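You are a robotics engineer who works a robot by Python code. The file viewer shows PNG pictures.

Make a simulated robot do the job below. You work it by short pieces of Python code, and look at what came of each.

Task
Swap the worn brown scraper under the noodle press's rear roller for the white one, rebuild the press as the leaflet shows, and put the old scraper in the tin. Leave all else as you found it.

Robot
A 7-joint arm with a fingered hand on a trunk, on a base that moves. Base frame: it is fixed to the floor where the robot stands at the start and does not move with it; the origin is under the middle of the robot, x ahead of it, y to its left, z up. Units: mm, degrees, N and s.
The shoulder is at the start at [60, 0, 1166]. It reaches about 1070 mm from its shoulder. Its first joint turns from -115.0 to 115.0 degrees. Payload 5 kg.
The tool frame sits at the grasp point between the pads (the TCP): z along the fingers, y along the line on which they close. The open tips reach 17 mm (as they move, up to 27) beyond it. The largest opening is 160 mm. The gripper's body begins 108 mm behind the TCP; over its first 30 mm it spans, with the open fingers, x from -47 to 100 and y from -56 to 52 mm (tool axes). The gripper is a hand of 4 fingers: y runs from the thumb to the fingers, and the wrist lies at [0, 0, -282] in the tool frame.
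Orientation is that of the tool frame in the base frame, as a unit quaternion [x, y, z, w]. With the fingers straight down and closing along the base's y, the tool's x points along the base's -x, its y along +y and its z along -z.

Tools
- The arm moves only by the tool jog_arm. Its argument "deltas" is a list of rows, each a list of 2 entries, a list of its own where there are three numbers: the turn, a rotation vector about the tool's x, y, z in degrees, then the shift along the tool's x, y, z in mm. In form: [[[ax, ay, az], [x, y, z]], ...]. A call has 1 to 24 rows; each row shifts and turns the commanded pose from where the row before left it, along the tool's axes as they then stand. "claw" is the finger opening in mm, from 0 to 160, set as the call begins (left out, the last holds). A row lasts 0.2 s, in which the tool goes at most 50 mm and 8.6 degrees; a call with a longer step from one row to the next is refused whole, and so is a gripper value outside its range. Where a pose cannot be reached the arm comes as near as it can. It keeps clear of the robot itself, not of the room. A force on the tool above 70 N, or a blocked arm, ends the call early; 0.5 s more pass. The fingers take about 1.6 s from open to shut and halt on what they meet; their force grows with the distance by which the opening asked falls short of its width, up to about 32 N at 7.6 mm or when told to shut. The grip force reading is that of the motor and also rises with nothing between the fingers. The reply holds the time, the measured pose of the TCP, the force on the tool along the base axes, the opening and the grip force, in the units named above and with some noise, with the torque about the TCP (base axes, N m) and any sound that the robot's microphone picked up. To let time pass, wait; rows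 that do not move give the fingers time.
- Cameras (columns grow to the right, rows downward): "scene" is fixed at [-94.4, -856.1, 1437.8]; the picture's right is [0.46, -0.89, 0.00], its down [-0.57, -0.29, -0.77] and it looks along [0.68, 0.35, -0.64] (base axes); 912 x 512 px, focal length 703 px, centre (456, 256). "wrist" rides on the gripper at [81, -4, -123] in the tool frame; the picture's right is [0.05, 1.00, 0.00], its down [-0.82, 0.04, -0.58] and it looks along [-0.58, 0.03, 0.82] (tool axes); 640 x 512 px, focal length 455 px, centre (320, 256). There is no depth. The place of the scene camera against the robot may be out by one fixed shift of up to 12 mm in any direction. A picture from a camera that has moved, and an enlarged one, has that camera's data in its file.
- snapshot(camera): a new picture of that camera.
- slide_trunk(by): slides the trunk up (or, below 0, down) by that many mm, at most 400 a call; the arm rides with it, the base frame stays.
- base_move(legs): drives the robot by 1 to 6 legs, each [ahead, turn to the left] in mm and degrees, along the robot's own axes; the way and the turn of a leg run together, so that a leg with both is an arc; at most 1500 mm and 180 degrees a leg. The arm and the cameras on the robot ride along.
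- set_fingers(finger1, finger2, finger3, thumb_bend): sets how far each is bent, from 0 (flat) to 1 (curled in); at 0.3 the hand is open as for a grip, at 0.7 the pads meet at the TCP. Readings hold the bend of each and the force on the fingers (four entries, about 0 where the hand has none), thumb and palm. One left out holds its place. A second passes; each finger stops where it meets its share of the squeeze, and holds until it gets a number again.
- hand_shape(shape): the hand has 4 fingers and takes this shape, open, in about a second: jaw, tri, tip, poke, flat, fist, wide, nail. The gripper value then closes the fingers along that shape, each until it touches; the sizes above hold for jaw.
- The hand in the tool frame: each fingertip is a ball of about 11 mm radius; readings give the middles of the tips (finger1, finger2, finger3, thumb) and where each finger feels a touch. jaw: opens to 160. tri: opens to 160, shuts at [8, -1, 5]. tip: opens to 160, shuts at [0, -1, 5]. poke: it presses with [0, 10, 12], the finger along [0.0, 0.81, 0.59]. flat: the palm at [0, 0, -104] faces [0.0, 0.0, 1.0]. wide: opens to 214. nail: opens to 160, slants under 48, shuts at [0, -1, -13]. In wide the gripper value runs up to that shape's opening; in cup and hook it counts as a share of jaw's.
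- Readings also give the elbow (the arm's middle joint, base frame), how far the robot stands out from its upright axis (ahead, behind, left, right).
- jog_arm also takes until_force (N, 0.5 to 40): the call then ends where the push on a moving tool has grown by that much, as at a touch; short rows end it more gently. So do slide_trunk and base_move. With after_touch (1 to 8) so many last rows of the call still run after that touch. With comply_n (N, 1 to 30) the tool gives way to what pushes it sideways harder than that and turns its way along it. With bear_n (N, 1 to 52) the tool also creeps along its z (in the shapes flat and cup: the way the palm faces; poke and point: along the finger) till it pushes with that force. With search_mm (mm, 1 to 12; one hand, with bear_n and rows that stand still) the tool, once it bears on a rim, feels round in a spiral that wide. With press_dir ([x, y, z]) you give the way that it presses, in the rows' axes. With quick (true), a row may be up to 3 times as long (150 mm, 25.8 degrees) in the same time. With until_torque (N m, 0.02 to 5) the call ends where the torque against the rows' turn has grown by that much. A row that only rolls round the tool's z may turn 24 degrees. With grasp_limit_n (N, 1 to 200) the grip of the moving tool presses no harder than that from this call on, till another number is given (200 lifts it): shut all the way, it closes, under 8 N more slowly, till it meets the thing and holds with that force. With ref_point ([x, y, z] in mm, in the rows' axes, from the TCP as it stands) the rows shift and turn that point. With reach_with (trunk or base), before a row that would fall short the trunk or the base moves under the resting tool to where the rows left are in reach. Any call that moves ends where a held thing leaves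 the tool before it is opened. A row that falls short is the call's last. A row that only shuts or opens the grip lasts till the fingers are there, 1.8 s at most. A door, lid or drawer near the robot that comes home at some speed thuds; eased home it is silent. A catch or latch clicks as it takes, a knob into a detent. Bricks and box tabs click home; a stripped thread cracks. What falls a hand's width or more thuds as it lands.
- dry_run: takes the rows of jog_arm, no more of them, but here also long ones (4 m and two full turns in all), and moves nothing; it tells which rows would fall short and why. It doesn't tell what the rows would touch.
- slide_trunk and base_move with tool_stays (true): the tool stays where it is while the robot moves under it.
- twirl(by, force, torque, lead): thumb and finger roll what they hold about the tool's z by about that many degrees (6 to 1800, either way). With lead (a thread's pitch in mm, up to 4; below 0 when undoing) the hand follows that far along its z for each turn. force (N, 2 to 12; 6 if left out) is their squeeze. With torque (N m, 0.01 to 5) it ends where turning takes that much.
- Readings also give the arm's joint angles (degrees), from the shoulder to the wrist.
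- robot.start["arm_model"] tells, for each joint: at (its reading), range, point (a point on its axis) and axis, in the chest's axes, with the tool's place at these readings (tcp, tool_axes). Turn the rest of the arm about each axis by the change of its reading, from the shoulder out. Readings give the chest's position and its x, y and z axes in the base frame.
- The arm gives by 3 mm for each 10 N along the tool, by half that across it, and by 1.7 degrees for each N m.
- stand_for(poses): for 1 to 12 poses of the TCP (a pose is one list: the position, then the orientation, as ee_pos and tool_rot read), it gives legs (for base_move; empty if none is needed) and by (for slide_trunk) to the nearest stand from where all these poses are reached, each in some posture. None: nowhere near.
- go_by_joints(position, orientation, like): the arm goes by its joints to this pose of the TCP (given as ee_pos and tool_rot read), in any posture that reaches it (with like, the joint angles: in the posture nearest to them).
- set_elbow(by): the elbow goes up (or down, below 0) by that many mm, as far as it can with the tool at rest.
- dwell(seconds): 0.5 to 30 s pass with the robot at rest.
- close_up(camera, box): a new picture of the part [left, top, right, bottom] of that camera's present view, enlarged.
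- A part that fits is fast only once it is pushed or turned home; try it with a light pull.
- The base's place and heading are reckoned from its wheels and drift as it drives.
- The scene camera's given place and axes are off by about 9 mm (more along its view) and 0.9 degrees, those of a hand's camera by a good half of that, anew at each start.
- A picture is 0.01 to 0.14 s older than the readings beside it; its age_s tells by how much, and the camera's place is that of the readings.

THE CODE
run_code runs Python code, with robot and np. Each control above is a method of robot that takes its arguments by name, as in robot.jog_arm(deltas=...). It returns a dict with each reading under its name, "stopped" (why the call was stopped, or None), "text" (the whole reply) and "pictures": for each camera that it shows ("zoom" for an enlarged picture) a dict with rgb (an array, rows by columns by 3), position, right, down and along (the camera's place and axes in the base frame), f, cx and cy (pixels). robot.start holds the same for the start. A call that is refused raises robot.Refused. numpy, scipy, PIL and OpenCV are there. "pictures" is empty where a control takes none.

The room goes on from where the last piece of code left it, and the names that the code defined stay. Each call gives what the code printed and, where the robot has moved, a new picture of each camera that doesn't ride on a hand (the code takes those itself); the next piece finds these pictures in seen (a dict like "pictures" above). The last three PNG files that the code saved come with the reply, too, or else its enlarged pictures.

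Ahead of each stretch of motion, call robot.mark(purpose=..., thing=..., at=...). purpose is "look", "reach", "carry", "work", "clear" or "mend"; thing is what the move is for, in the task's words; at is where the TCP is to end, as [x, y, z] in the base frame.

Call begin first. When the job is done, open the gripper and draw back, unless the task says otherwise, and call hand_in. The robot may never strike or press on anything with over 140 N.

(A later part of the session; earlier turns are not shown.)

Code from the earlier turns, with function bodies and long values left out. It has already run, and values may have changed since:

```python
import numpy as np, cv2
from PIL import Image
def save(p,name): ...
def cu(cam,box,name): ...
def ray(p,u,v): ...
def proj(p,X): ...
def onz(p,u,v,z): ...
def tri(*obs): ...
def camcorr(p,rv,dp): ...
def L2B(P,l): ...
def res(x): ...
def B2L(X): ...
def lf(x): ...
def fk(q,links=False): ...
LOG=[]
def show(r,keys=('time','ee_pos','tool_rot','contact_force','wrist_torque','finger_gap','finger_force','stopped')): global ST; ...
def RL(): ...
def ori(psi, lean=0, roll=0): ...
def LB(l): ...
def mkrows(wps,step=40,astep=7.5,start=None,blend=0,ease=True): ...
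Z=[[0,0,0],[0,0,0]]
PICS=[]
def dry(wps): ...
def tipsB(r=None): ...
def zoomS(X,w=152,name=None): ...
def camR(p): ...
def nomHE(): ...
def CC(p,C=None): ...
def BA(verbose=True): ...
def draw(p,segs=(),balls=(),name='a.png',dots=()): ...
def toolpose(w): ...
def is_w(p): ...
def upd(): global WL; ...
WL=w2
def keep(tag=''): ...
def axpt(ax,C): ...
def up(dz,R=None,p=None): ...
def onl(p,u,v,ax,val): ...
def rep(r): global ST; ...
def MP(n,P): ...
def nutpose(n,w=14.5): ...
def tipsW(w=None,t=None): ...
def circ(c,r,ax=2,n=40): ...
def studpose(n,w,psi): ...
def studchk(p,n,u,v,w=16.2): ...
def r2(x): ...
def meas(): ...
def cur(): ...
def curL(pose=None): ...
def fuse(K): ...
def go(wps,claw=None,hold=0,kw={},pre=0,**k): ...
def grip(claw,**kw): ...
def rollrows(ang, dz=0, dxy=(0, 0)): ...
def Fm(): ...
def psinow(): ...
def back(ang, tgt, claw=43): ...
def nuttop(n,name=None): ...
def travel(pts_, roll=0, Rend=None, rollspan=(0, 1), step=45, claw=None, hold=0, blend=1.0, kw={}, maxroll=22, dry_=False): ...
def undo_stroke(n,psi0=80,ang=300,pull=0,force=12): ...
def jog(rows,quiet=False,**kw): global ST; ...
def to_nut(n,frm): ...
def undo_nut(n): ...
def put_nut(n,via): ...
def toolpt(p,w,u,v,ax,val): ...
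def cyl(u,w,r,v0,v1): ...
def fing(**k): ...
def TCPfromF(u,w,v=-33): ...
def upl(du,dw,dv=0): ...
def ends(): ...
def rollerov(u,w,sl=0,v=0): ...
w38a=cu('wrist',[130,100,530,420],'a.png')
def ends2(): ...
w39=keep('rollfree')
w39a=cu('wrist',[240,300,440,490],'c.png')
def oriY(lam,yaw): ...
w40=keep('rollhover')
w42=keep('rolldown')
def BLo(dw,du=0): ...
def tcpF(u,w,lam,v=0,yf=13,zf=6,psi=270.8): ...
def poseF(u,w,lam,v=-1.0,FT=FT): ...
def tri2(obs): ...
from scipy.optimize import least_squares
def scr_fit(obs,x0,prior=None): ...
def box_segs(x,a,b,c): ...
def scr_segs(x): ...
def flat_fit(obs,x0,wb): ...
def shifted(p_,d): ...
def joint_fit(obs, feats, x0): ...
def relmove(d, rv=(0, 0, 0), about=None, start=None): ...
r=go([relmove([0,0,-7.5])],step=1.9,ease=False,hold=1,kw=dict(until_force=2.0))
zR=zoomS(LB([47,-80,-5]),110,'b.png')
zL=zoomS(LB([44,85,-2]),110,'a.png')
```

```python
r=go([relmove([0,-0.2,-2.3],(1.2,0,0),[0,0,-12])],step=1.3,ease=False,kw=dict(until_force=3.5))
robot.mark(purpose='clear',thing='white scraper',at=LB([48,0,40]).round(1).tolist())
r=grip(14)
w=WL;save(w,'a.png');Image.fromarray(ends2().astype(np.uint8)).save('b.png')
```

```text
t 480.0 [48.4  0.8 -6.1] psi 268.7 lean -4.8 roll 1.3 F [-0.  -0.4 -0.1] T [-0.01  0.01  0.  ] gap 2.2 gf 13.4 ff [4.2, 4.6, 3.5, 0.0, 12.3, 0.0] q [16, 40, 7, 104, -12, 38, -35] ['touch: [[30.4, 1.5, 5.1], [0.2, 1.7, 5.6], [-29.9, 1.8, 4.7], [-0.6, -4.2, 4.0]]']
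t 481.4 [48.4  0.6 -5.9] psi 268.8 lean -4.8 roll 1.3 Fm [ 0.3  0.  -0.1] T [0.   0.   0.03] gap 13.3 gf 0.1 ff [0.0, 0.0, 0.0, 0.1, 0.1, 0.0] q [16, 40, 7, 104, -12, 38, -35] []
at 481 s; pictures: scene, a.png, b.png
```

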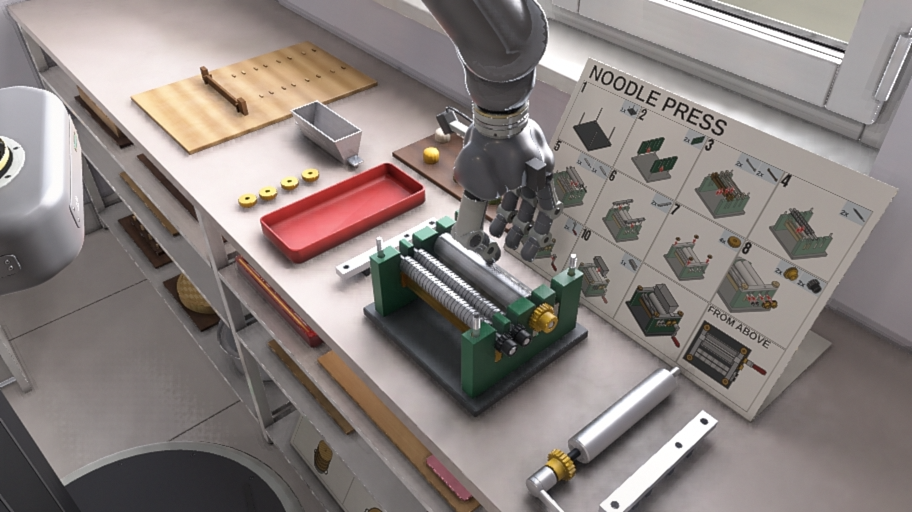

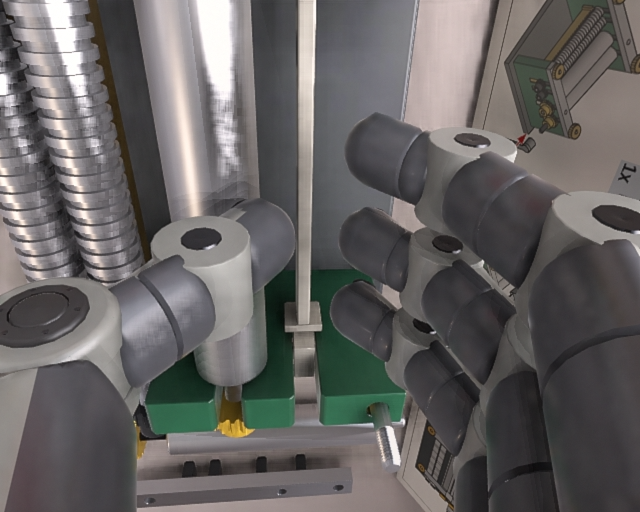

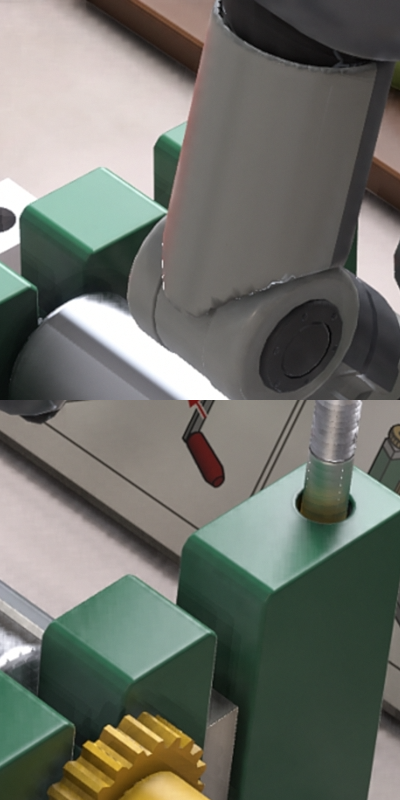

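```python
print([ (i,p_['tag']) for i,p_ in enumerate(PICS)][-22:])
Image.fromarray(np.vstack([np.hstack([np.asarray(w38a['rgb']),np.asarray(w39['rgb'])]),np.hstack([np.asarray(w39a['rgb']),np.asarray(w40['rgb'])])]).astype(np.uint8)).save('a.png')
for n_,p_ in (('w38a',w38a),('w39',w39),('w39a',w39a),('w40',w40),('w42',w42)): print(n_,curL(toolpose(p_)))
zr=zoomS(LB([0,-240,-105]),260,'b.png')
save(w42,'c.png')
for L in LOG:
    if 395<L['time']<425: print(L['time'],B2L(np.array(L['ee_pos'])).round(1),L['finger_gap'],L['finger forces'],L.get('touch'))
```

```text
[(27, 'roll3'), (28, 'roll4'), (29, 'roll5'), (30, 'roll6'), (31, 'roll7'), (32, 'roll8'), (33, 'roll9'), (34, 'roll10'), (35, 'roll11'), (36, 'rollfree'), (37, 'rollhover'), (38, 'rolldown'), (39, 'scr0'), (40, 'scr1'), (41, 'scr2'), (42, 'scr3'), (43, 'scr4'), (44, 'scr4'), (45, 'brown gripped'), (46, 'brown down'), (47, 'white gripped'), (48, 'white gripped')]
w38a (array([ 48.9, -35.1,  20.4]), 'psi 270.2 lean 41.0 roll -0.0')
w39 (array([ 68.5, -33.9,  18.9]), 'psi 269.9 lean 41.0 roll -0.0')
w39a (array([ 68.5, -33.9,  18.9]), 'psi 269.9 lean 41.0 roll -0.0')
w40 (array([  -3. , -218.2,  -77. ]), 'psi 180.0 lean 0.0 roll -14.9')
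w42 (array([  -3.3, -219.1,  -97.6]), 'psi 180.1 lean -0.1 roll -15.1')
395.6 [ 50.9 -32.4 -23.4] 56.1 [5.6, 5.3, 0.0, 0.0, 0.0, 0.0] [[30.2, 15.4, 7.0], [-0.5, 15.3, 6.0], None, None]
396.9 [ 49.5 -32.3 -23.2] 69.7 [4.7, 5.0, 5.4, 0.1, 0.0, 0.0] [[30.0, 15.9, 7.7], [-0.1, 16.8, 8.3], [-29.7, 17.6, 7.6], None]
398.8 [ 44.  -31.3 -31.8] 72.3 [0.1, 0.2, 0.3, 0.0, 0.1, 0.0] None
401.0 [ 44.2 -32.5 -16.5] 70.5 [2.5, 3.3, 5.0, 0.0, 0.0, 0.1] [[30.0, 16.5, 3.3], [-0.1, 16.8, 2.5], [-29.6, 17.2, 2.1], None]
401.4 [ 44.  -32.4 -14.5] 69.9 [1.9, 2.9, 4.4, 0.0, 0.0, 0.1] [[29.4, 15.9, 3.3], [0.1, 16.0, 3.4], [-30.1, 16.8, 3.8], None]
402.3 [ 48.1 -33.7 -15.4] 43.7 [4.6, 5.0, 4.8, 0.0, 5.7, 0.0] [[29.9, 16.3, 7.8], [-0.1, 16.9, 7.5], [-29.9, 15.8, 6.9], [0.4, -15.1, 5.1]]
403.2 [ 45.7 -34.2 -15.4] 42.6 [8.5, 8.4, 8.4, 0.0, 22.4, 0.1] [[29.6, 21.3, 8.2], [0.0, 20.7, 8.0], [-29.6, 20.4, 9.1], [0.3, -9.0, 7.1]]
406.2 [ 47.5 -33.6  22.4] 42.6 [8.5, 8.6, 8.5, 0.1, 22.5, 0.0] [[30.0, 22.4, 8.8], [-0.5, 21.7, 9.2], [-29.3, 20.8, 9.1], [0.0, -10.7, 5.3]]
407.5 [ 51.7 -33.8  21.9] 42.6 [8.2, 8.5, 8.8, 0.0, 23.2, 0.1] [[30.1, 22.1, 8.9], [-0.5, 21.7, 8.9], [-29.9, 20.6, 9.2], [-0.6, -9.5, 6.0]]
409.1 [ 47.7 -34.7  13.2] 42.2 [7.9, 8.5, 8.9, 0.0, 22.8, 0.1] [[29.8, 22.6, 9.5], [0.2, 22.2, 8.4], [-29.5, 22.2, 8.6], [0.3, -10.3, 5.3]]
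410.4 [ 50.5 -33.1  14.3] 42.2 [8.4, 8.7, 8.4, 0.0, 23.0, 0.1] [[30.1, 22.5, 8.9], [-0.2, 22.2, 9.4], [-30.4, 20.6, 9.2], [0.7, -10.5, 6.5]]
411.7 [ 54.9 -33.9  11.5] 42.2 [8.3, 8.6, 8.3, 0.1, 23.0, 0.1] [[29.6, 21.5, 9.1], [0.1, 23.1, 8.1], [-29.7, 21.7, 9.3], [-0.2, -9.8, 6.4]]
413.7 [ 65.7 -33.7  18.2] 42.2 [8.6, 8.6, 8.5, 0.1, 22.7, 0.0] [[30.5, 21.8, 8.5], [0.2, 21.9, 8.0], [-29.3, 21.1, 9.3], [0.4, -8.9, 5.8]]
419.0 [  -4.1 -216.9  -39.7] 42.1 [7.7, 7.8, 7.7, 0.0, 23.8, 0.1] [[30.3, 22.5, 9.0], [0.1, 22.0, 8.7], [-29.8, 21.2, 9.0], [0.1, -10.2, 5.8]]
420.1 [  -4.2 -217.   -76.5] 42.1 [7.6, 7.8, 7.7, 0.0, 23.9, 0.1] [[29.8, 22.2, 8.9], [-0.6, 21.1, 8.2], [-29.8, 21.4, 8.9], [0.2, -9.8, 6.1]]
422.7 [  -3.9 -218.3  -97.6] 42.6 [4.7, 4.7, 5.0, 0.0, 15.8, 0.0] [[29.3, 15.6, 8.4], [0.0, 15.6, 7.3], [-30.1, 16.3, 7.1], [0.1, -15.2, 5.4]]
423.5 [  -4.  -218.   -98.6] 42.2 [6.8, 6.6, 6.6, 0.0, 21.3, 0.0] [[29.6, 18.4, 7.9], [-0.2, 18.4, 7.2], [-30.1, 16.7, 8.3], [0.3, -12.7, 4.1]]
424.8 [  -3.4 -218.1  -98.8] 50.8 [0.0, 0.0, 0.0, 0.0, 0.7, 0.0] [None, None, None, [0.0, -7.0, 6.4]]
at 481 s; pictures: a.png, b.png, c.png
```

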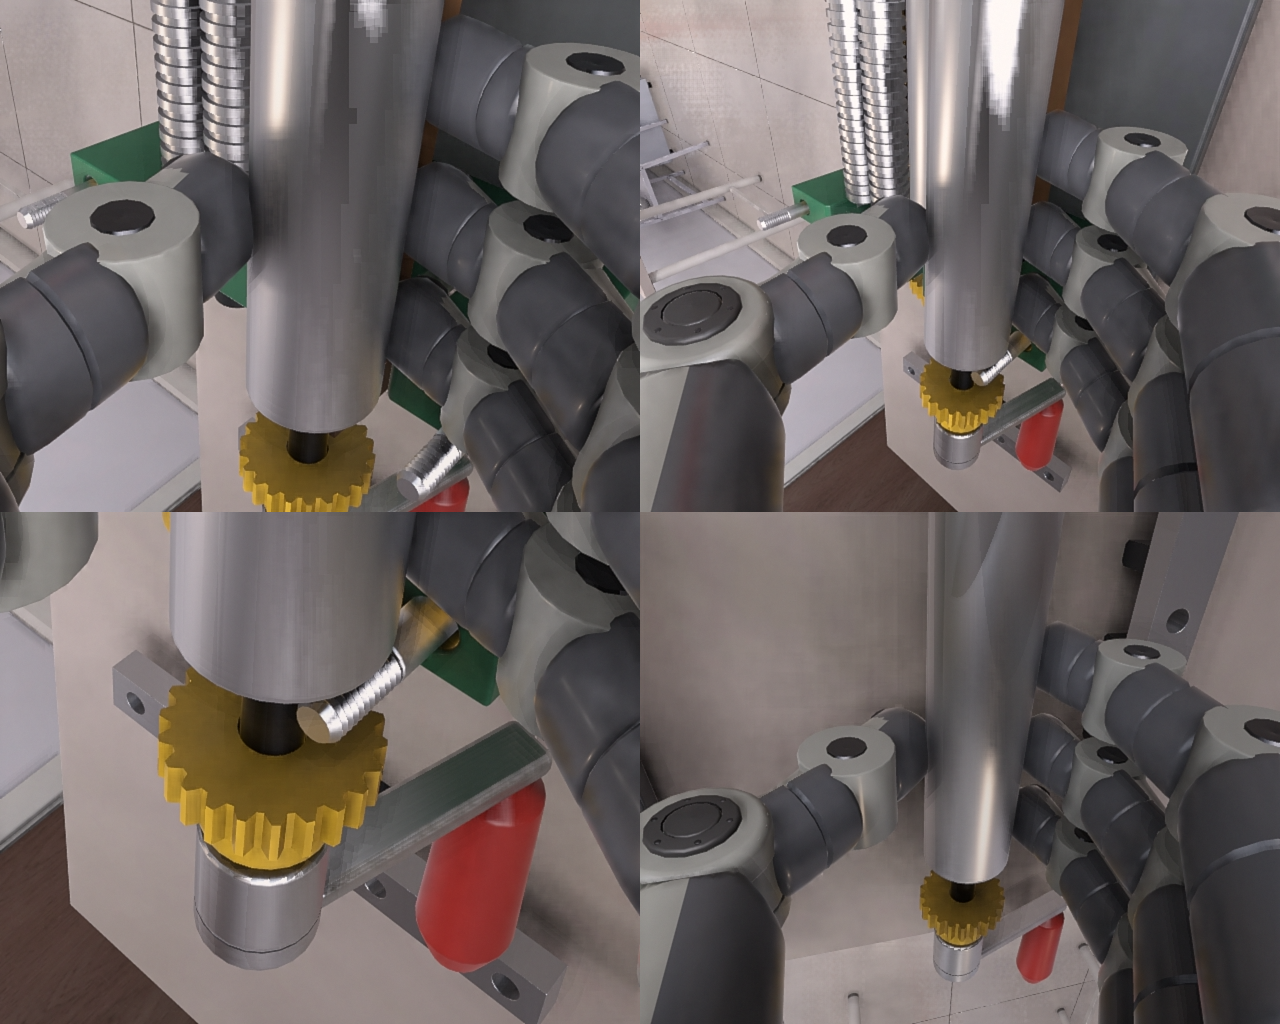

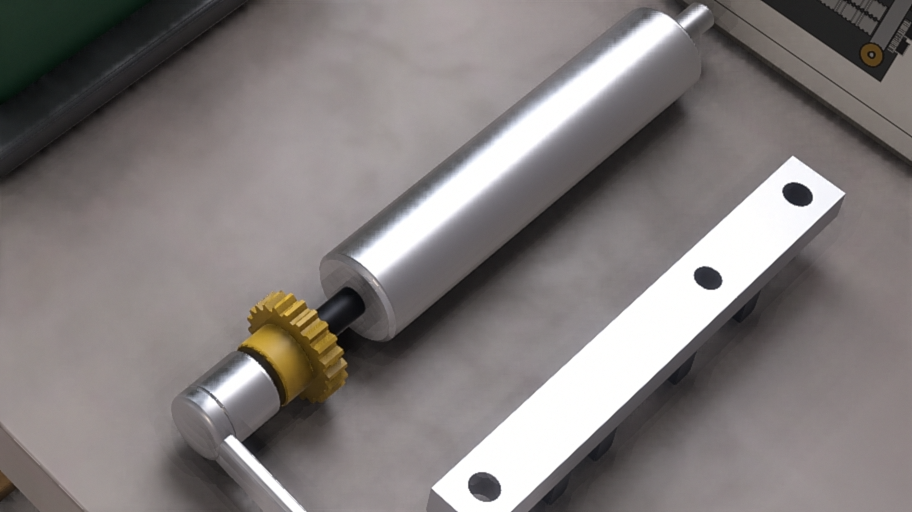

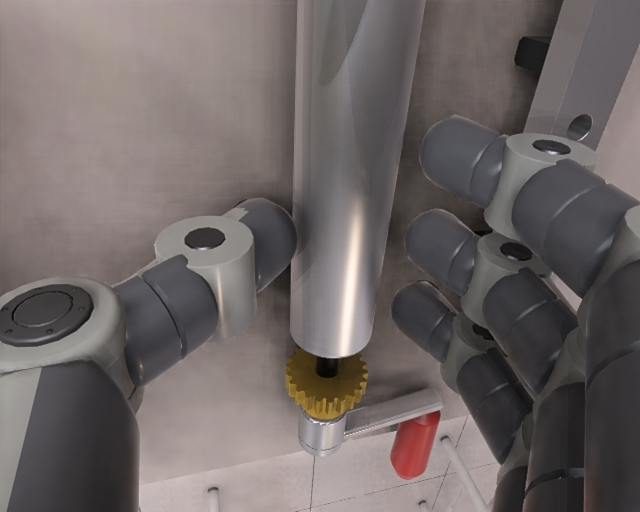

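```python
print('end face',onl(zr,353,299,2,-106).round(1),'tip',onl(zr,704,17,2,-108).round(1),'hub',onl(zr,196,424,2,-105).round(1))
print('bar',onl(zr,793,156,2,-95).round(1),onl(zr,432,489,2,-95).round(1),onl(zr,845,194,2,-95).round(1))
def rol_segs(c,d):
    d=np.array(d,float);d/=np.linalg.norm(d);e=np.cross(d,[0,0,1]);e/=np.linalg.norm(e);f=np.cross(d,e);th=np.linspace(0,2*np.pi,40)[:,None]
    return [LB(np.array(c)+s*d+r*(np.cos(th)*e+np.sin(th)*f)) for s,r in ((78,16),(-78,16),(-79.5,14.5),(-100.3,18.5),(-106,18.5),(-150,11),(99,4.8))]
c0=np.array([30,-229,-107]);d0=np.array([1,0,-0.013])
draw(zr,rol_segs(c0,d0),name='a.png');draw(w42,rol_segs(c0,d0),name='b.png')
```

```text
end face [ -51.3 -228.9 -106. ] tip [ 128.7 -230.8 -108. ] hub [-120.3 -228.  -105. ]
bar [  90.6 -290.1  -95. ] [ -88.5 -291.3  -95. ] [  90.4 -309.7  -95. ]
at 481 s; pictures: a.png, b.png
```

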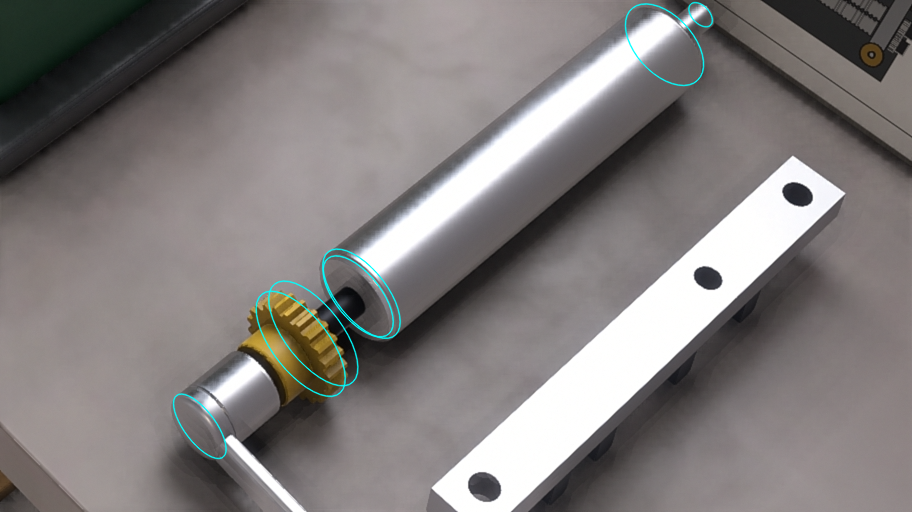

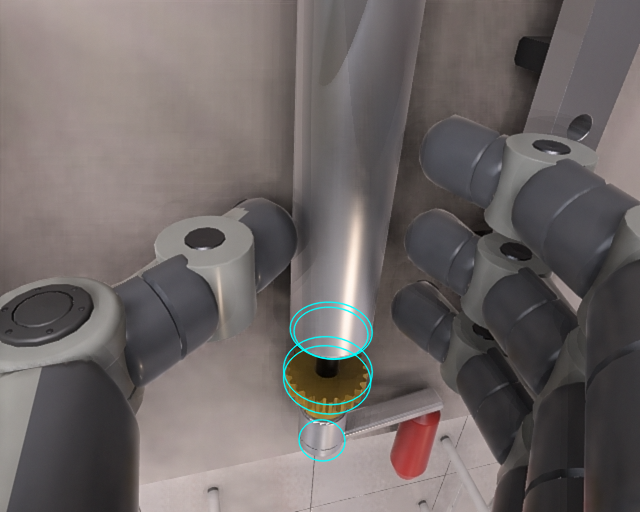

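```python
zg=zoomS(LB([-85,-229,-105]),130,'a.png');zf=zoomS(LB([0,-112,-34]),110,'b.png')
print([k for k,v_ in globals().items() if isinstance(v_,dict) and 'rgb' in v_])
```

```text
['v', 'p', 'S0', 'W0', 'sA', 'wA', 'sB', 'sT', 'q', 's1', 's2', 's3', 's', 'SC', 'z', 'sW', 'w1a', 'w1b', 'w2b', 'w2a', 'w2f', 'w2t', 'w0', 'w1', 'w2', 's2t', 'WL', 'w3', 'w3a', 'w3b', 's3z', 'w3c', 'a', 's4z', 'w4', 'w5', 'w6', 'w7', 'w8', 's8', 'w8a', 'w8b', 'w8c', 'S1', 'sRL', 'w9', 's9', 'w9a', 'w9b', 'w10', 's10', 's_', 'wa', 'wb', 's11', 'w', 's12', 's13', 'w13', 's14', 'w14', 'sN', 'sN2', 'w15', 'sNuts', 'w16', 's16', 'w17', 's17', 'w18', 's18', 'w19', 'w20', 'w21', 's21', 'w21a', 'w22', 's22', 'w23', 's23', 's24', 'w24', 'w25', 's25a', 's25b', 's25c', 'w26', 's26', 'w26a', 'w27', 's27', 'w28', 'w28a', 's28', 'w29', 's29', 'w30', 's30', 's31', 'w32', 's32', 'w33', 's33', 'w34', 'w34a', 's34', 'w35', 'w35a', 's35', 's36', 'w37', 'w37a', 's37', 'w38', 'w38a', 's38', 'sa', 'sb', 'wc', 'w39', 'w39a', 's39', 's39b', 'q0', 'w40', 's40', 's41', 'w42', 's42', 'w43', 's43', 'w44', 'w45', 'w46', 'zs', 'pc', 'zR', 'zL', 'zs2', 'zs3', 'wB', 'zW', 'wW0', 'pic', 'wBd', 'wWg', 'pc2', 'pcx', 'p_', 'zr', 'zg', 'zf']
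at 481 s; pictures: a.png, b.png
```

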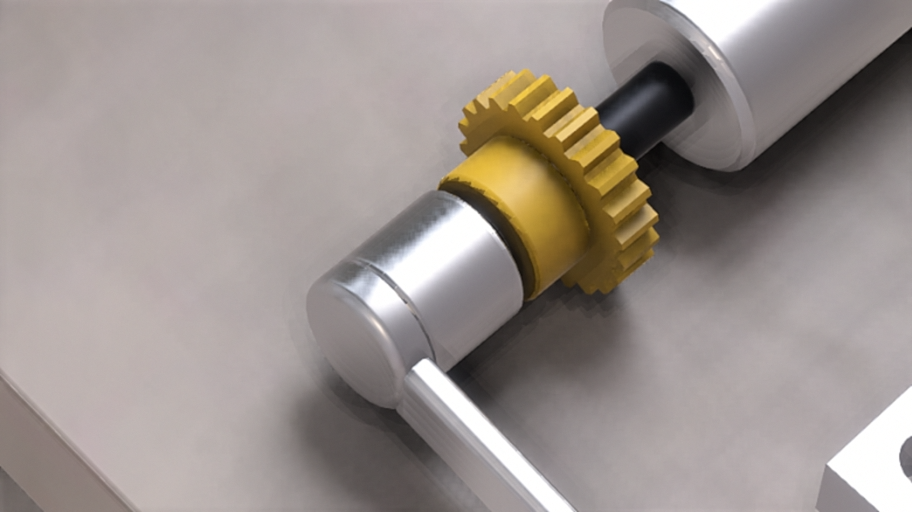

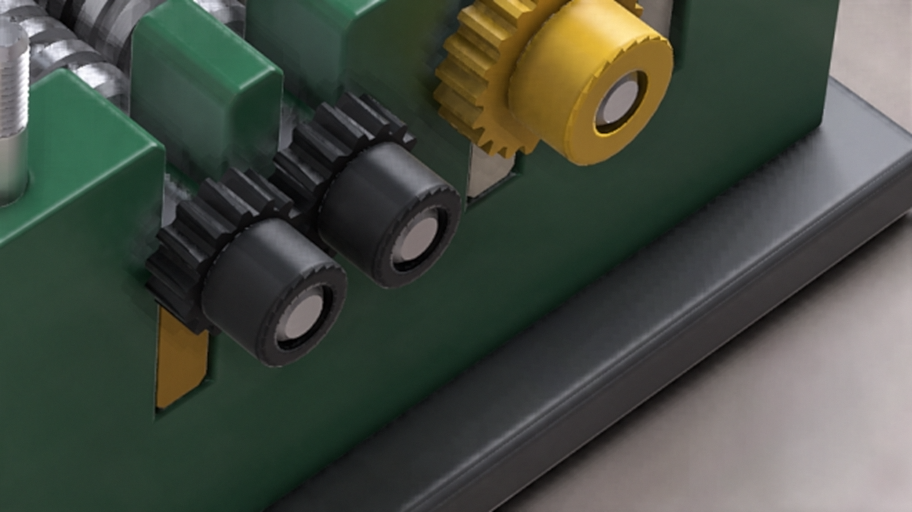

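```python
def ring(c,d,s,r):
    d=np.array(d,float);d/=np.linalg.norm(d);e=np.cross(d,[0,0,1]);e/=np.linalg.norm(e);f=np.cross(d,e);th=np.linspace(0,2*np.pi,60)[:,None]
    return LB(np.array(c)+s*d+r*(np.cos(th)*e+np.sin(th)*f))
c0=np.array([28.5,-229.4,-107.3]);d0=np.array([1,-0.008,-0.008])
st_=[(-79.5,14.7),(-79.5,5),(-102,18.5),(-109,18.5),(-109,12),(-122,12),(-149,10.5)]
draw(zg,[ring(c0,d0,s_,r_) for s_,r_ in st_],name='a.png')
zf=zoomS(LB([13,-112,-26]),110)
draw(zf,[ring([12.3,-0.4,-34],[0,1,0],s_,r_) for s_,r_ in [(-102,18.5),(-109,18.5),(-109,12),(-122,12)]],name='b.png')
```

```text
at 481 s; pictures: a.png, b.png
```

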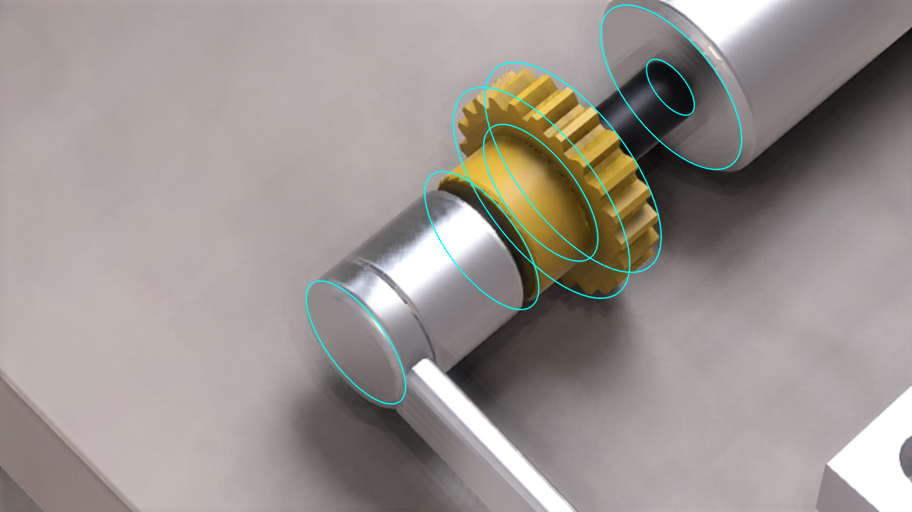

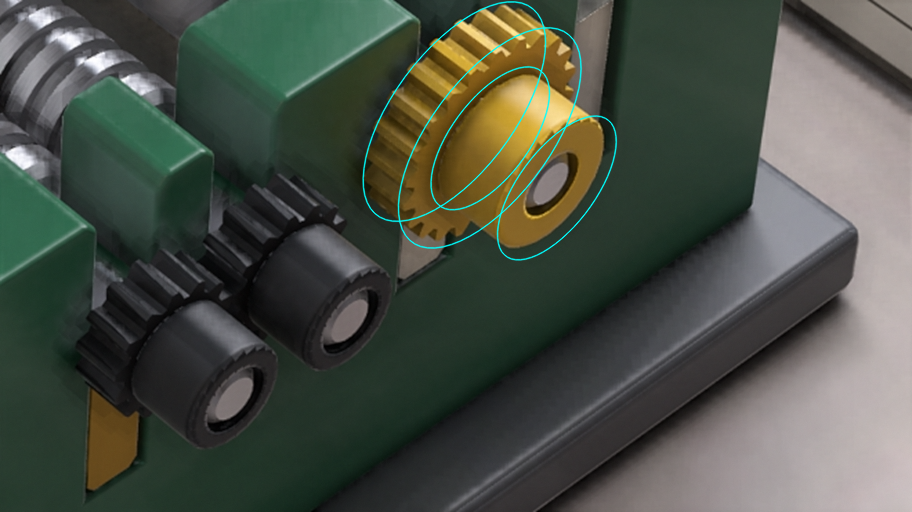

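```python
RP=oriY(-3,-90.4)
robot.mark(purpose='reach',thing='rear roller',at=LB([-5.5,-230,-102.8]).round(1).tolist())
r=go([(LB([48,0,25]),ori(269,-3),22)],ease=False)
pts=[(42,-25,55,35),(5,-170,55,50),(-5.5,-230,10,45),(-5.5,-230,-72,35)]
r=travel(pts,roll=-89.4,rollspan=(0,3),Rend=RP,claw=47,hold=2,kw=dict(quick=True))
w=WL;draw(w,[ring(c0,d0,s_,r_) for s_,r_ in st_+[(0,16),(-34,16),(30,16)]],name='a.png')
zs=zoomS(LB([30,0,-30]),230,'b.png');Image.fromarray(ends2().astype(np.uint8)).save('c.png')
```

```text
t 482.2 [47.9 -0.2 26.4] psi 268.9 lean -3.3 roll 0.2 F [-1.   0.8 -0.7] T [-0.    0.01 -0.03] gap 14.1 gf 0.0 ff [0.0, 0.1, 0.0, 0.0, 0.0, 0.1] q [14, 37, 6, 103, -14, 43, -34] []
t 484.9 [  -4.2 -229.8  -70.6] psi 179.5 lean 0.0 roll -2.9 Fm [ 0.   0.3 -0.1] T [-0.01  0.01  0.02] gap 46.9 gf 0.1 ff [0.0, 0.0, 0.0, 0.1, 0.0, 0.1] q [18, 59, -17, 79, 5, 49, 21] []
at 485 s; pictures: scene, a.png, b.png, c.png
```

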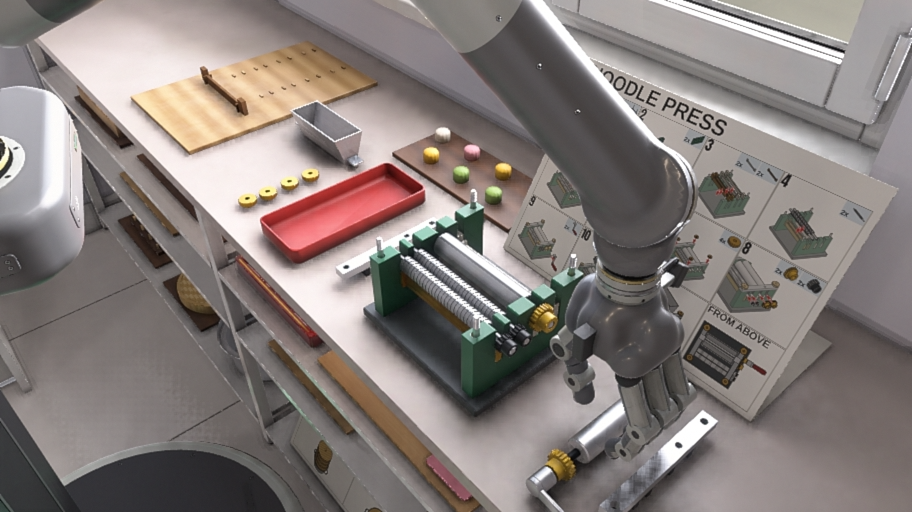

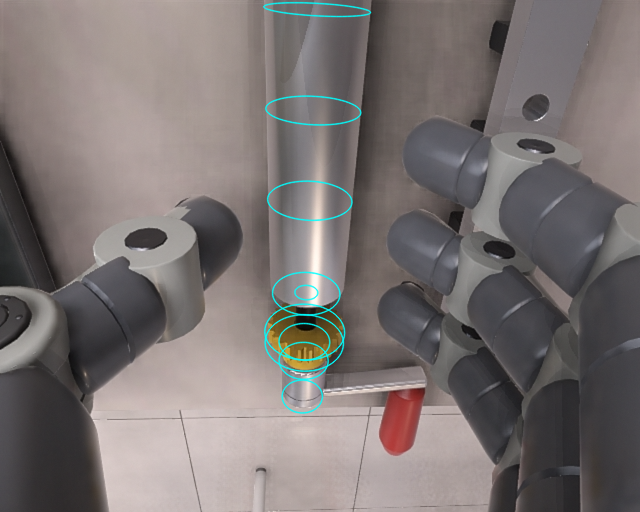

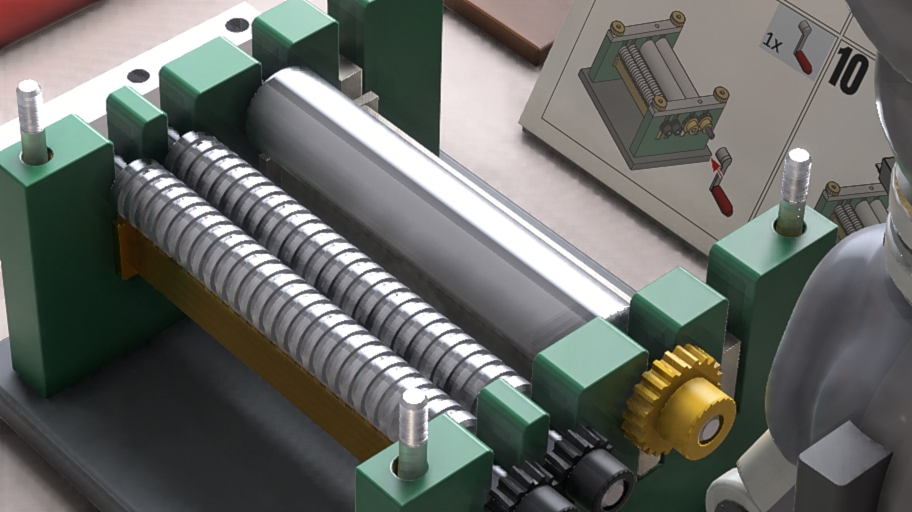

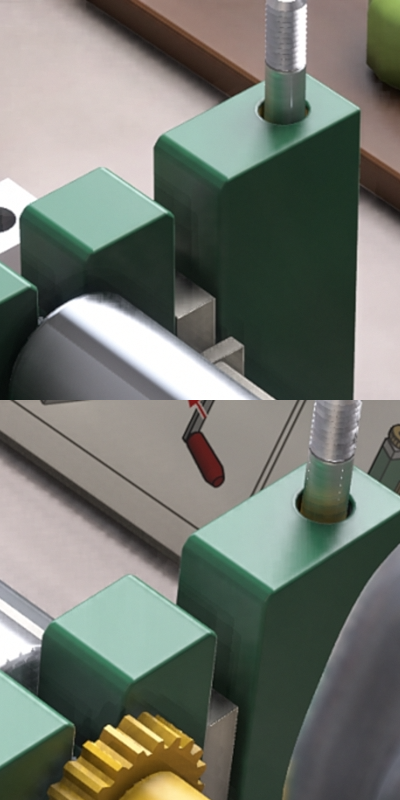

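```python
r=go([(LB([-5.5,-230.3,-92]),RP,12)],ease=False)
r=go([(LB([-5.5,-230.3,-103]),RP,4.5)],ease=False,kw=dict(until_force=4))
save(WL,'a.png')
r=grip(0,grasp_limit_n=200)
if r['finger_force']<20: r=jog([Z,Z],claw=0)
print(r['fingertips'],r.get('touch'))
wRg=keep('roller regripped');save(WL,'b.png');zs=zoomS(LB([-20,-235,-95]),200,'c.png')
```

```text
t 485.7 [  -7.1 -229.6  -92.8] psi 179.5 lean 0.1 roll -2.9 F [ 0.1 -0.1  0.8] T [0.   0.   0.02] gap 46.9 gf 0.2 ff [0.1, 0.0, 0.1, 0.0, 0.0, 0.1] q [18, 61, -16, 79, 6, 47, 21] []
t 486.8 [  -7.1 -230.8 -103.6] psi 179.5 lean -0.0 roll -2.9 F [ 0.2 -0.2  0. ] T [ 0.03  0.   -0.01] gap 47.0 gf 0.0 ff [0.0, 0.1, 0.1, 0.0, 0.1, 0.0] q [18, 62, -16, 78, 7, 46, 21] []
t 488.1 [  -7.  -232.1 -102.9] psi 179.5 lean -0.0 roll -3.0 Fm [-0.  -0.4  0.4] T [-0.01  0.01  0.04] gap 28.3 gf 28.5 ff [1.0, 1.1, 1.9, 0.1, 2.6, 0.1] q [18, 62, -16, 78, 7, 46, 21] ['touch: [[29.6, 12.5, 6.5], [-0.4, 13.9, 6.9], [-30.3, 12.8, 7.5], [-0.1, -17.4, 4.5]]']
[[29.7, 22.6, 6.1], [0.3, 23.0, 6.7], [-29.4, 22.6, 6.0], [0.3, -28.4, 4.3]] [[29.6, 12.5, 6.5], [-0.4, 13.9, 6.9], [-30.3, 12.8, 7.5], [-0.1, -17.4, 4.5]]
at 488 s; pictures: scene, a.png, b.png, c.png
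```

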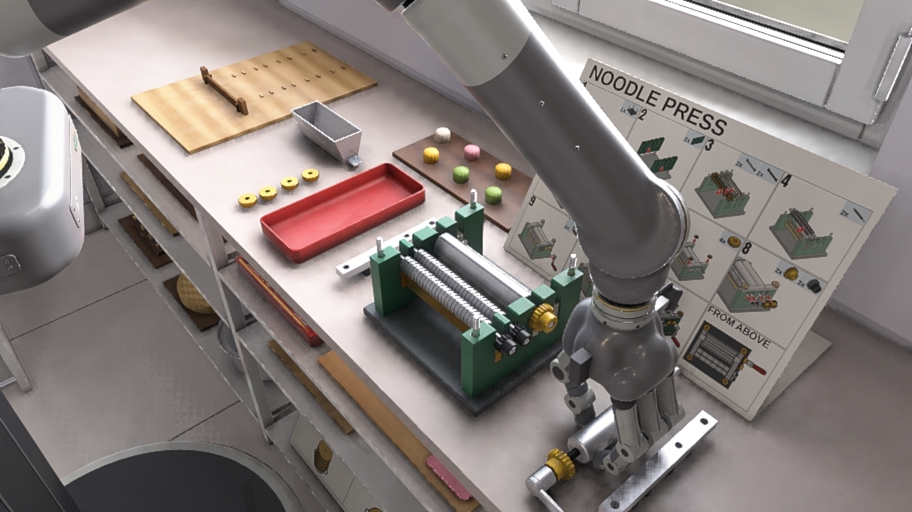

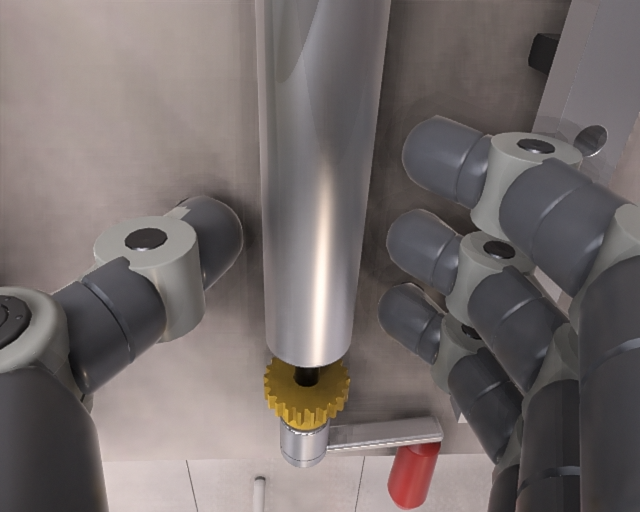

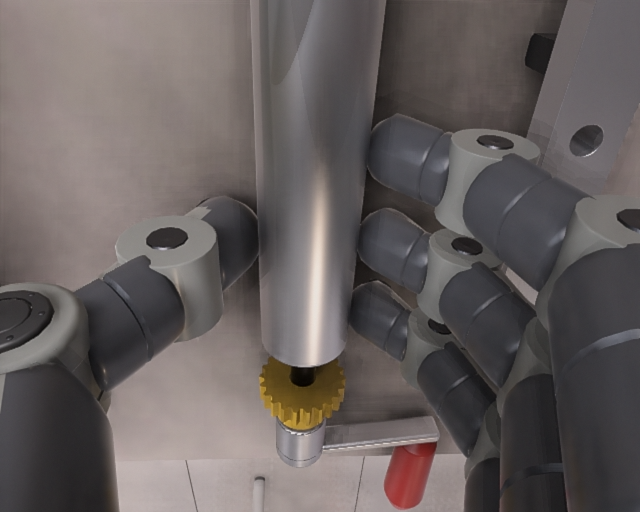

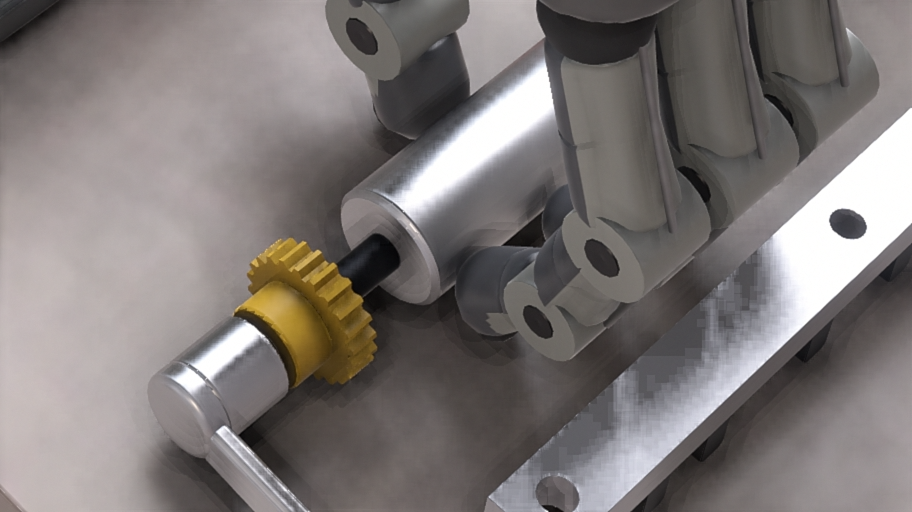

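```python
robot.mark(purpose='carry',thing='rear roller',at=LB([47,-36,-24]).round(1).tolist())
r=go([up(18)],step=7,pre=1,hold=1,ease=False)
print(r['fingertips'],r.get('touch'));save(WL,'c.png')
if Fm()[2]<-3.5 and r['finger_gap']>22:
    def axis_pose(u,w,lam,v,yc=3,zc=5.5,psi=270): return tcpF(u,w,lam,v=v,yf=yc,zf=zc,psi=psi)
    wps=[(LB([-7,-229,0]),oriY(0,-88),35),(LB([-2,-205,55]),oriY(5,-62),35),(LB([25,-110,68]),oriY(25,-18),35),axis_pose(46,48,39,-38)+(30,),axis_pose(46,24,41,-36)+(12,)]
    print(dry(wps) if False else '')
    r=go(wps,blend=0.8,hold=3,astep=8)
    print(r['fingertips'],r.get('touch'))
    w=WL;save(w,'a.png');zs=zoomS(LB([40,-30,5]),260,'b.png')
```

```text
t 489.6 [  -7.4 -230.1  -85.5] psi 179.5 lean 0.0 roll -2.9 F [ 0.6  0.3 -5.5] T [0.01 0.   0.02] gap 27.2 gf 31.9 ff [9.5, 10.0, 8.8, 0.0, 28.8, 0.0] q [18, 60, -16, 79, 6, 48, 21] ['touch: [[29.9, 13.8, 5.9], [-0.1, 13.6, 6.2], [-30.5, 13.8, 5.9], [-0.9, -16.2, 2.6]]']
[[30.8, 21.5, 5.8], [0.0, 21.8, 5.9], [-30.1, 22.5, 6.5], [0.3, -25.1, 2.8]] [[29.9, 13.8, 5.9], [-0.1, 13.6, 6.2], [-30.5, 13.8, 5.9], [-0.9, -16.2, 2.6]]

t 493.9 [ 48.5 -33.8  28.7] psi 270.0 lean 41.2 roll -0.1 Fm [ 0.1  0.  -5.6] T [0.04 0.01 0.02] gap 27.2 gf 31.9 ff [10.1, 11.4, 9.6, 0.0, 27.5, 0.0] q [2, 70, -8, 48, -52, 124, -66] ['touch: [[29.6, 14.0, 6.1], [0.1, 14.2, 6.0], [-29.7, 14.6, 5.2], [-0.3, -16.7, 2.9]]']
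[[30.8, 21.5, 5.8], [0.0, 21.8, 5.9], [-30.1, 22.5, 6.5], [0.3, -25.1, 2.8]] [[29.6, 14.0, 6.1], [0.1, 14.2, 6.0], [-29.7, 14.6, 5.2], [-0.3, -16.7, 2.9]]
at 494 s; pictures: scene, c.png, a.png, b.png
```

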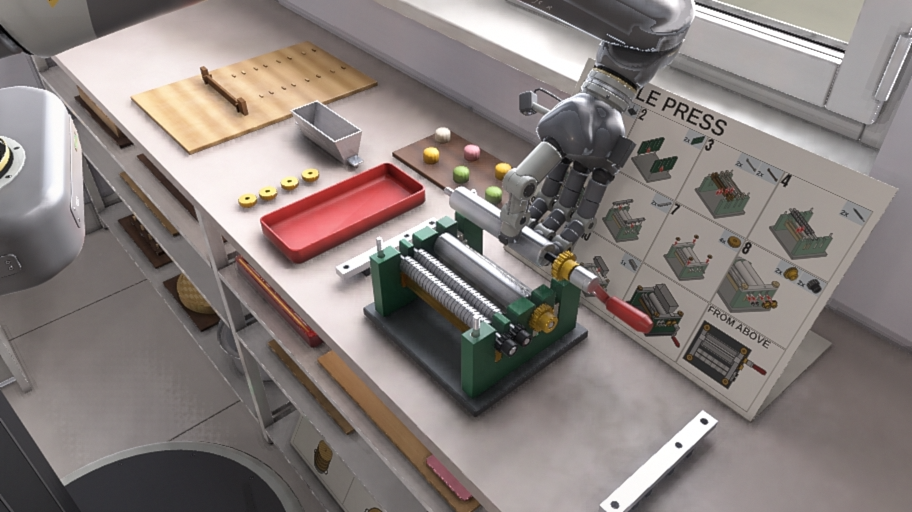

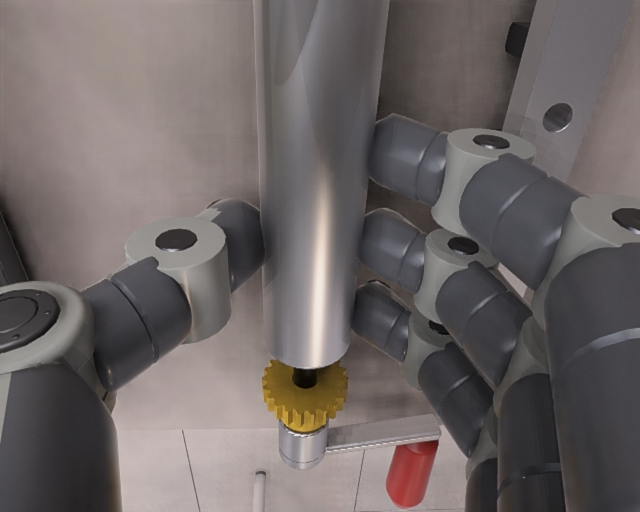

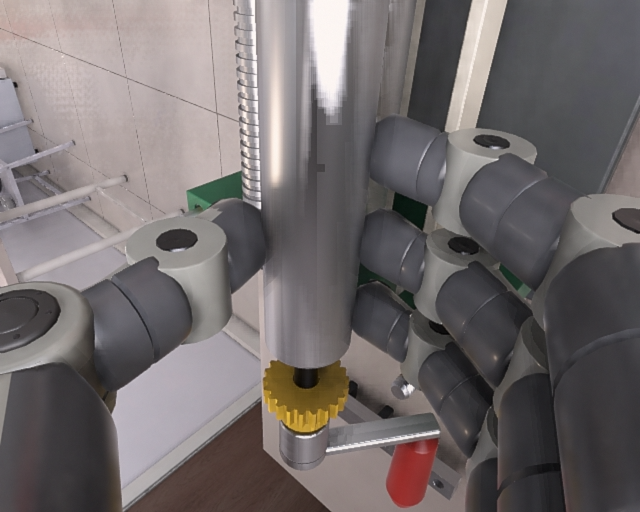

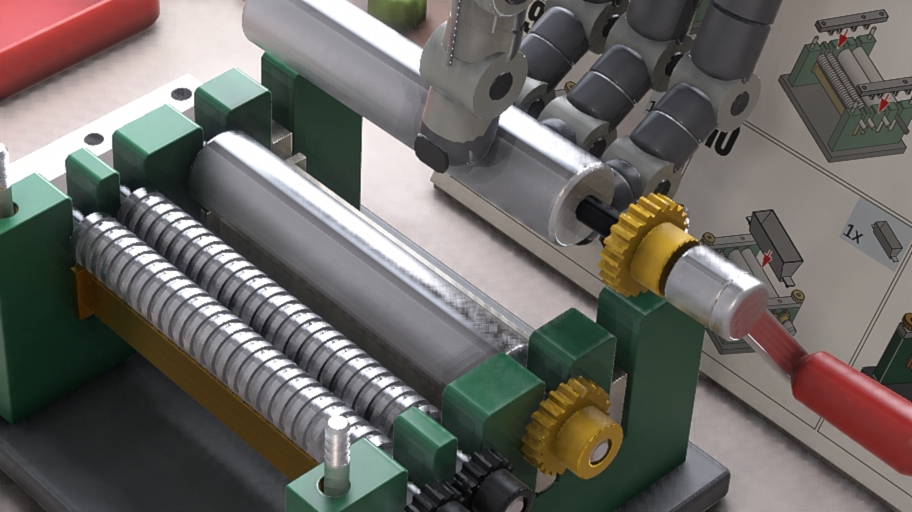

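```python
zR=zoomS(LB([46,-105,12]),140,'a.png');zL=zoomS(LB([44,85,15]),130,'b.png');pc=cu('wrist',[245,320,445,480],'c.png')
```

```text
at 494 s; pictures: a.png, b.png, c.png
```

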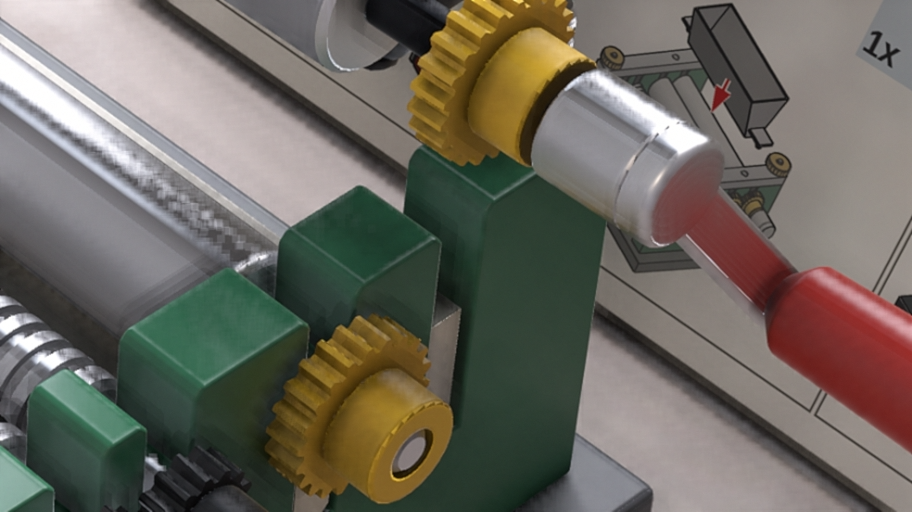

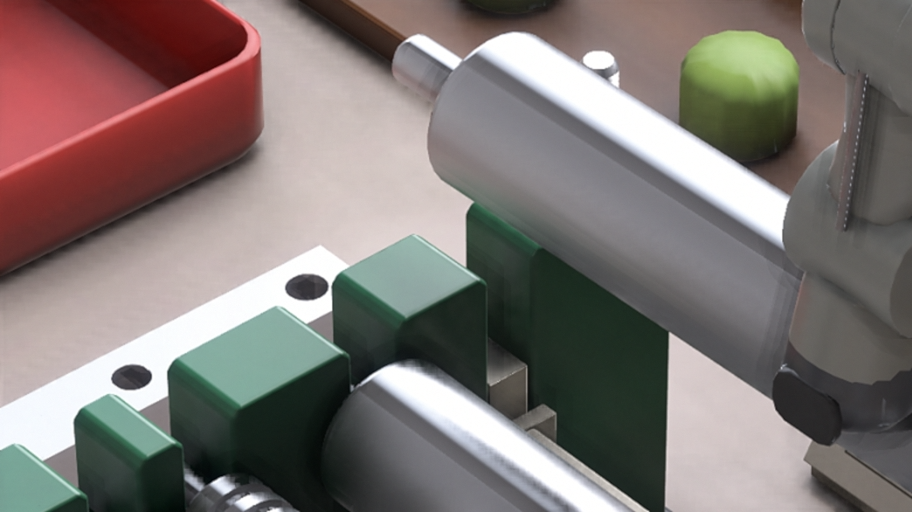

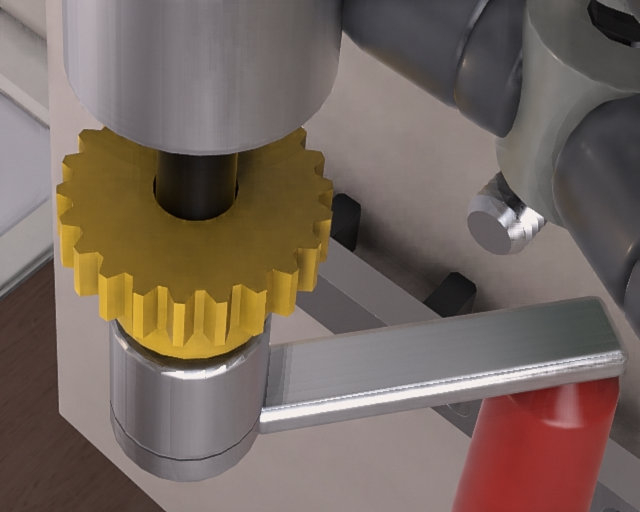

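```python
def rol_fit(ax_obs,ring_obs,sil_obs,refs,x0):
    def f(y):
        c=y[:3];d=np.array([y[3]/100,1,y[4]/100]);d/=np.linalg.norm(d);o=[]
        S=lambda p_: CC(shifted(p_,y[5:8])) if is_w(p_) else CC(p_)
        for p_,s_,uv in ax_obs:
            X=LB(c+s_*d);q=S(p_);o+=list((proj(q,X)-np.array(uv))*np.linalg.norm(X-q['position'])/q['f'])
        for p_,s_,r_,uv in ring_obs:
            q=S(p_);X=LB(c+s_*d);e=np.cross(d,[0,0,1]);e/=np.linalg.norm(e);g=np.cross(d,e);th=np.linspace(0,2*np.pi,721)[:,None]
            U=proj(q,LB(c+s_*d+r_*(np.cos(th)*e+np.sin(th)*g)));D=np.linalg.norm(U-np.array(uv),axis=1);i=min(D.argmin(),719);t=U[i+1]-U[i];t/=np.linalg.norm(t)
            dd=np.array(uv)-U[i];o.append((dd[0]*t[1]-dd[1]*t[0])*np.linalg.norm(X-q['position'])/q['f'])
        for p_,r_,uv in sil_obs:
            oo,dd=ray(S(p_),*uv);o2=B2L(oo);d2=B2L(oo+dd)-o2;n=np.cross(d2,d);n/=np.linalg.norm(n);o.append(abs(n@(o2-c))-r_)
        for p_,X,uv in refs:
            X=LB(X);q=S(p_);o+=list(1.5*(proj(q,X)-np.array(uv))*np.linalg.norm(X-q['position'])/q['f'])
        return np.r_[o,0.15*y[5:8]]
    s=least_squares(f,np.r_[x0,0,0,0],diff_step=None,x_scale=1.0);return s.x,s.fun
ax_obs=[(zR,-149.3,(688,199)),(zs,-79.5,(582,206)),(pc,-102,(196,186))]
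ring_obs=[(zL,78,16,(428,140)),(zL,78,16,(462,60)),(zL,78,16,(510,32)),(zR,-79.5,14.7,(328,40)),(zR,-79.5,14.7,(350,68)),(pc,-78,16,(200,153))]
sil=[(zL,16,(700,139)),(zL,16,(640,314)),(w,16,(256,2)),(w,16,(389,2)),(pc,16,(63,20)),(pc,16,(341,45)),(zL,4.9,(440,44)),(zL,4.9,(415,94))]
refs=[(pc,[77.9,-90.1,16.2],(489,232))]
y,res=rol_fit(ax_obs,ring_obs,sil,refs,[44,1,27,0,0]);print(y.round(2),res.round(1))
d=np.array([y[3]/100,1,y[4]/100]);print([(y[:3]+s_*d).round(1) for s_ in (-90,-35,90)])
print(curL(toolpose(w)),curL(cur()))
st2=st_+[(78,16),(99.5,4.9)]
draw(zR,[ring(y[:3],d,s_,r_) for s_,r_ in st2],name='a.png');draw(zL,[ring(y[:3],d,s_,r_) for s_,r_ in st2],name='b.png');draw(shifted(pc,y[5:8]),[ring(y[:3],d,s_,r_) for s_,r_ in st2],name='c.png')
```

```text
[42.29  1.27 27.55 -1.19 -0.57 -2.4  -0.66  2.12] [-0.7 -0.8  1.1  0.5  0.   0.1 -0.4 -0.1 -0.1 -0.3 -0.7  0.1  0.   0.1 -0.2 -0.3  0.1  0.1  0.2  0.4 -0.1 -0.1 -0.4 -0.1  0.3]
[array([ 43.4, -88.7,  28.1]), array([ 42.7, -33.7,  27.8]), array([41.2, 91.3, 27. ])]
(array([ 49.2, -33.6,  27.9]), 'psi 270.1 lean 41.2 roll -0.1') (array([ 47.3, -36. ,  30.1]), 'psi 270.0 lean 41.0 roll -0.0')
at 494 s; pictures: a.png, b.png, c.png
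```

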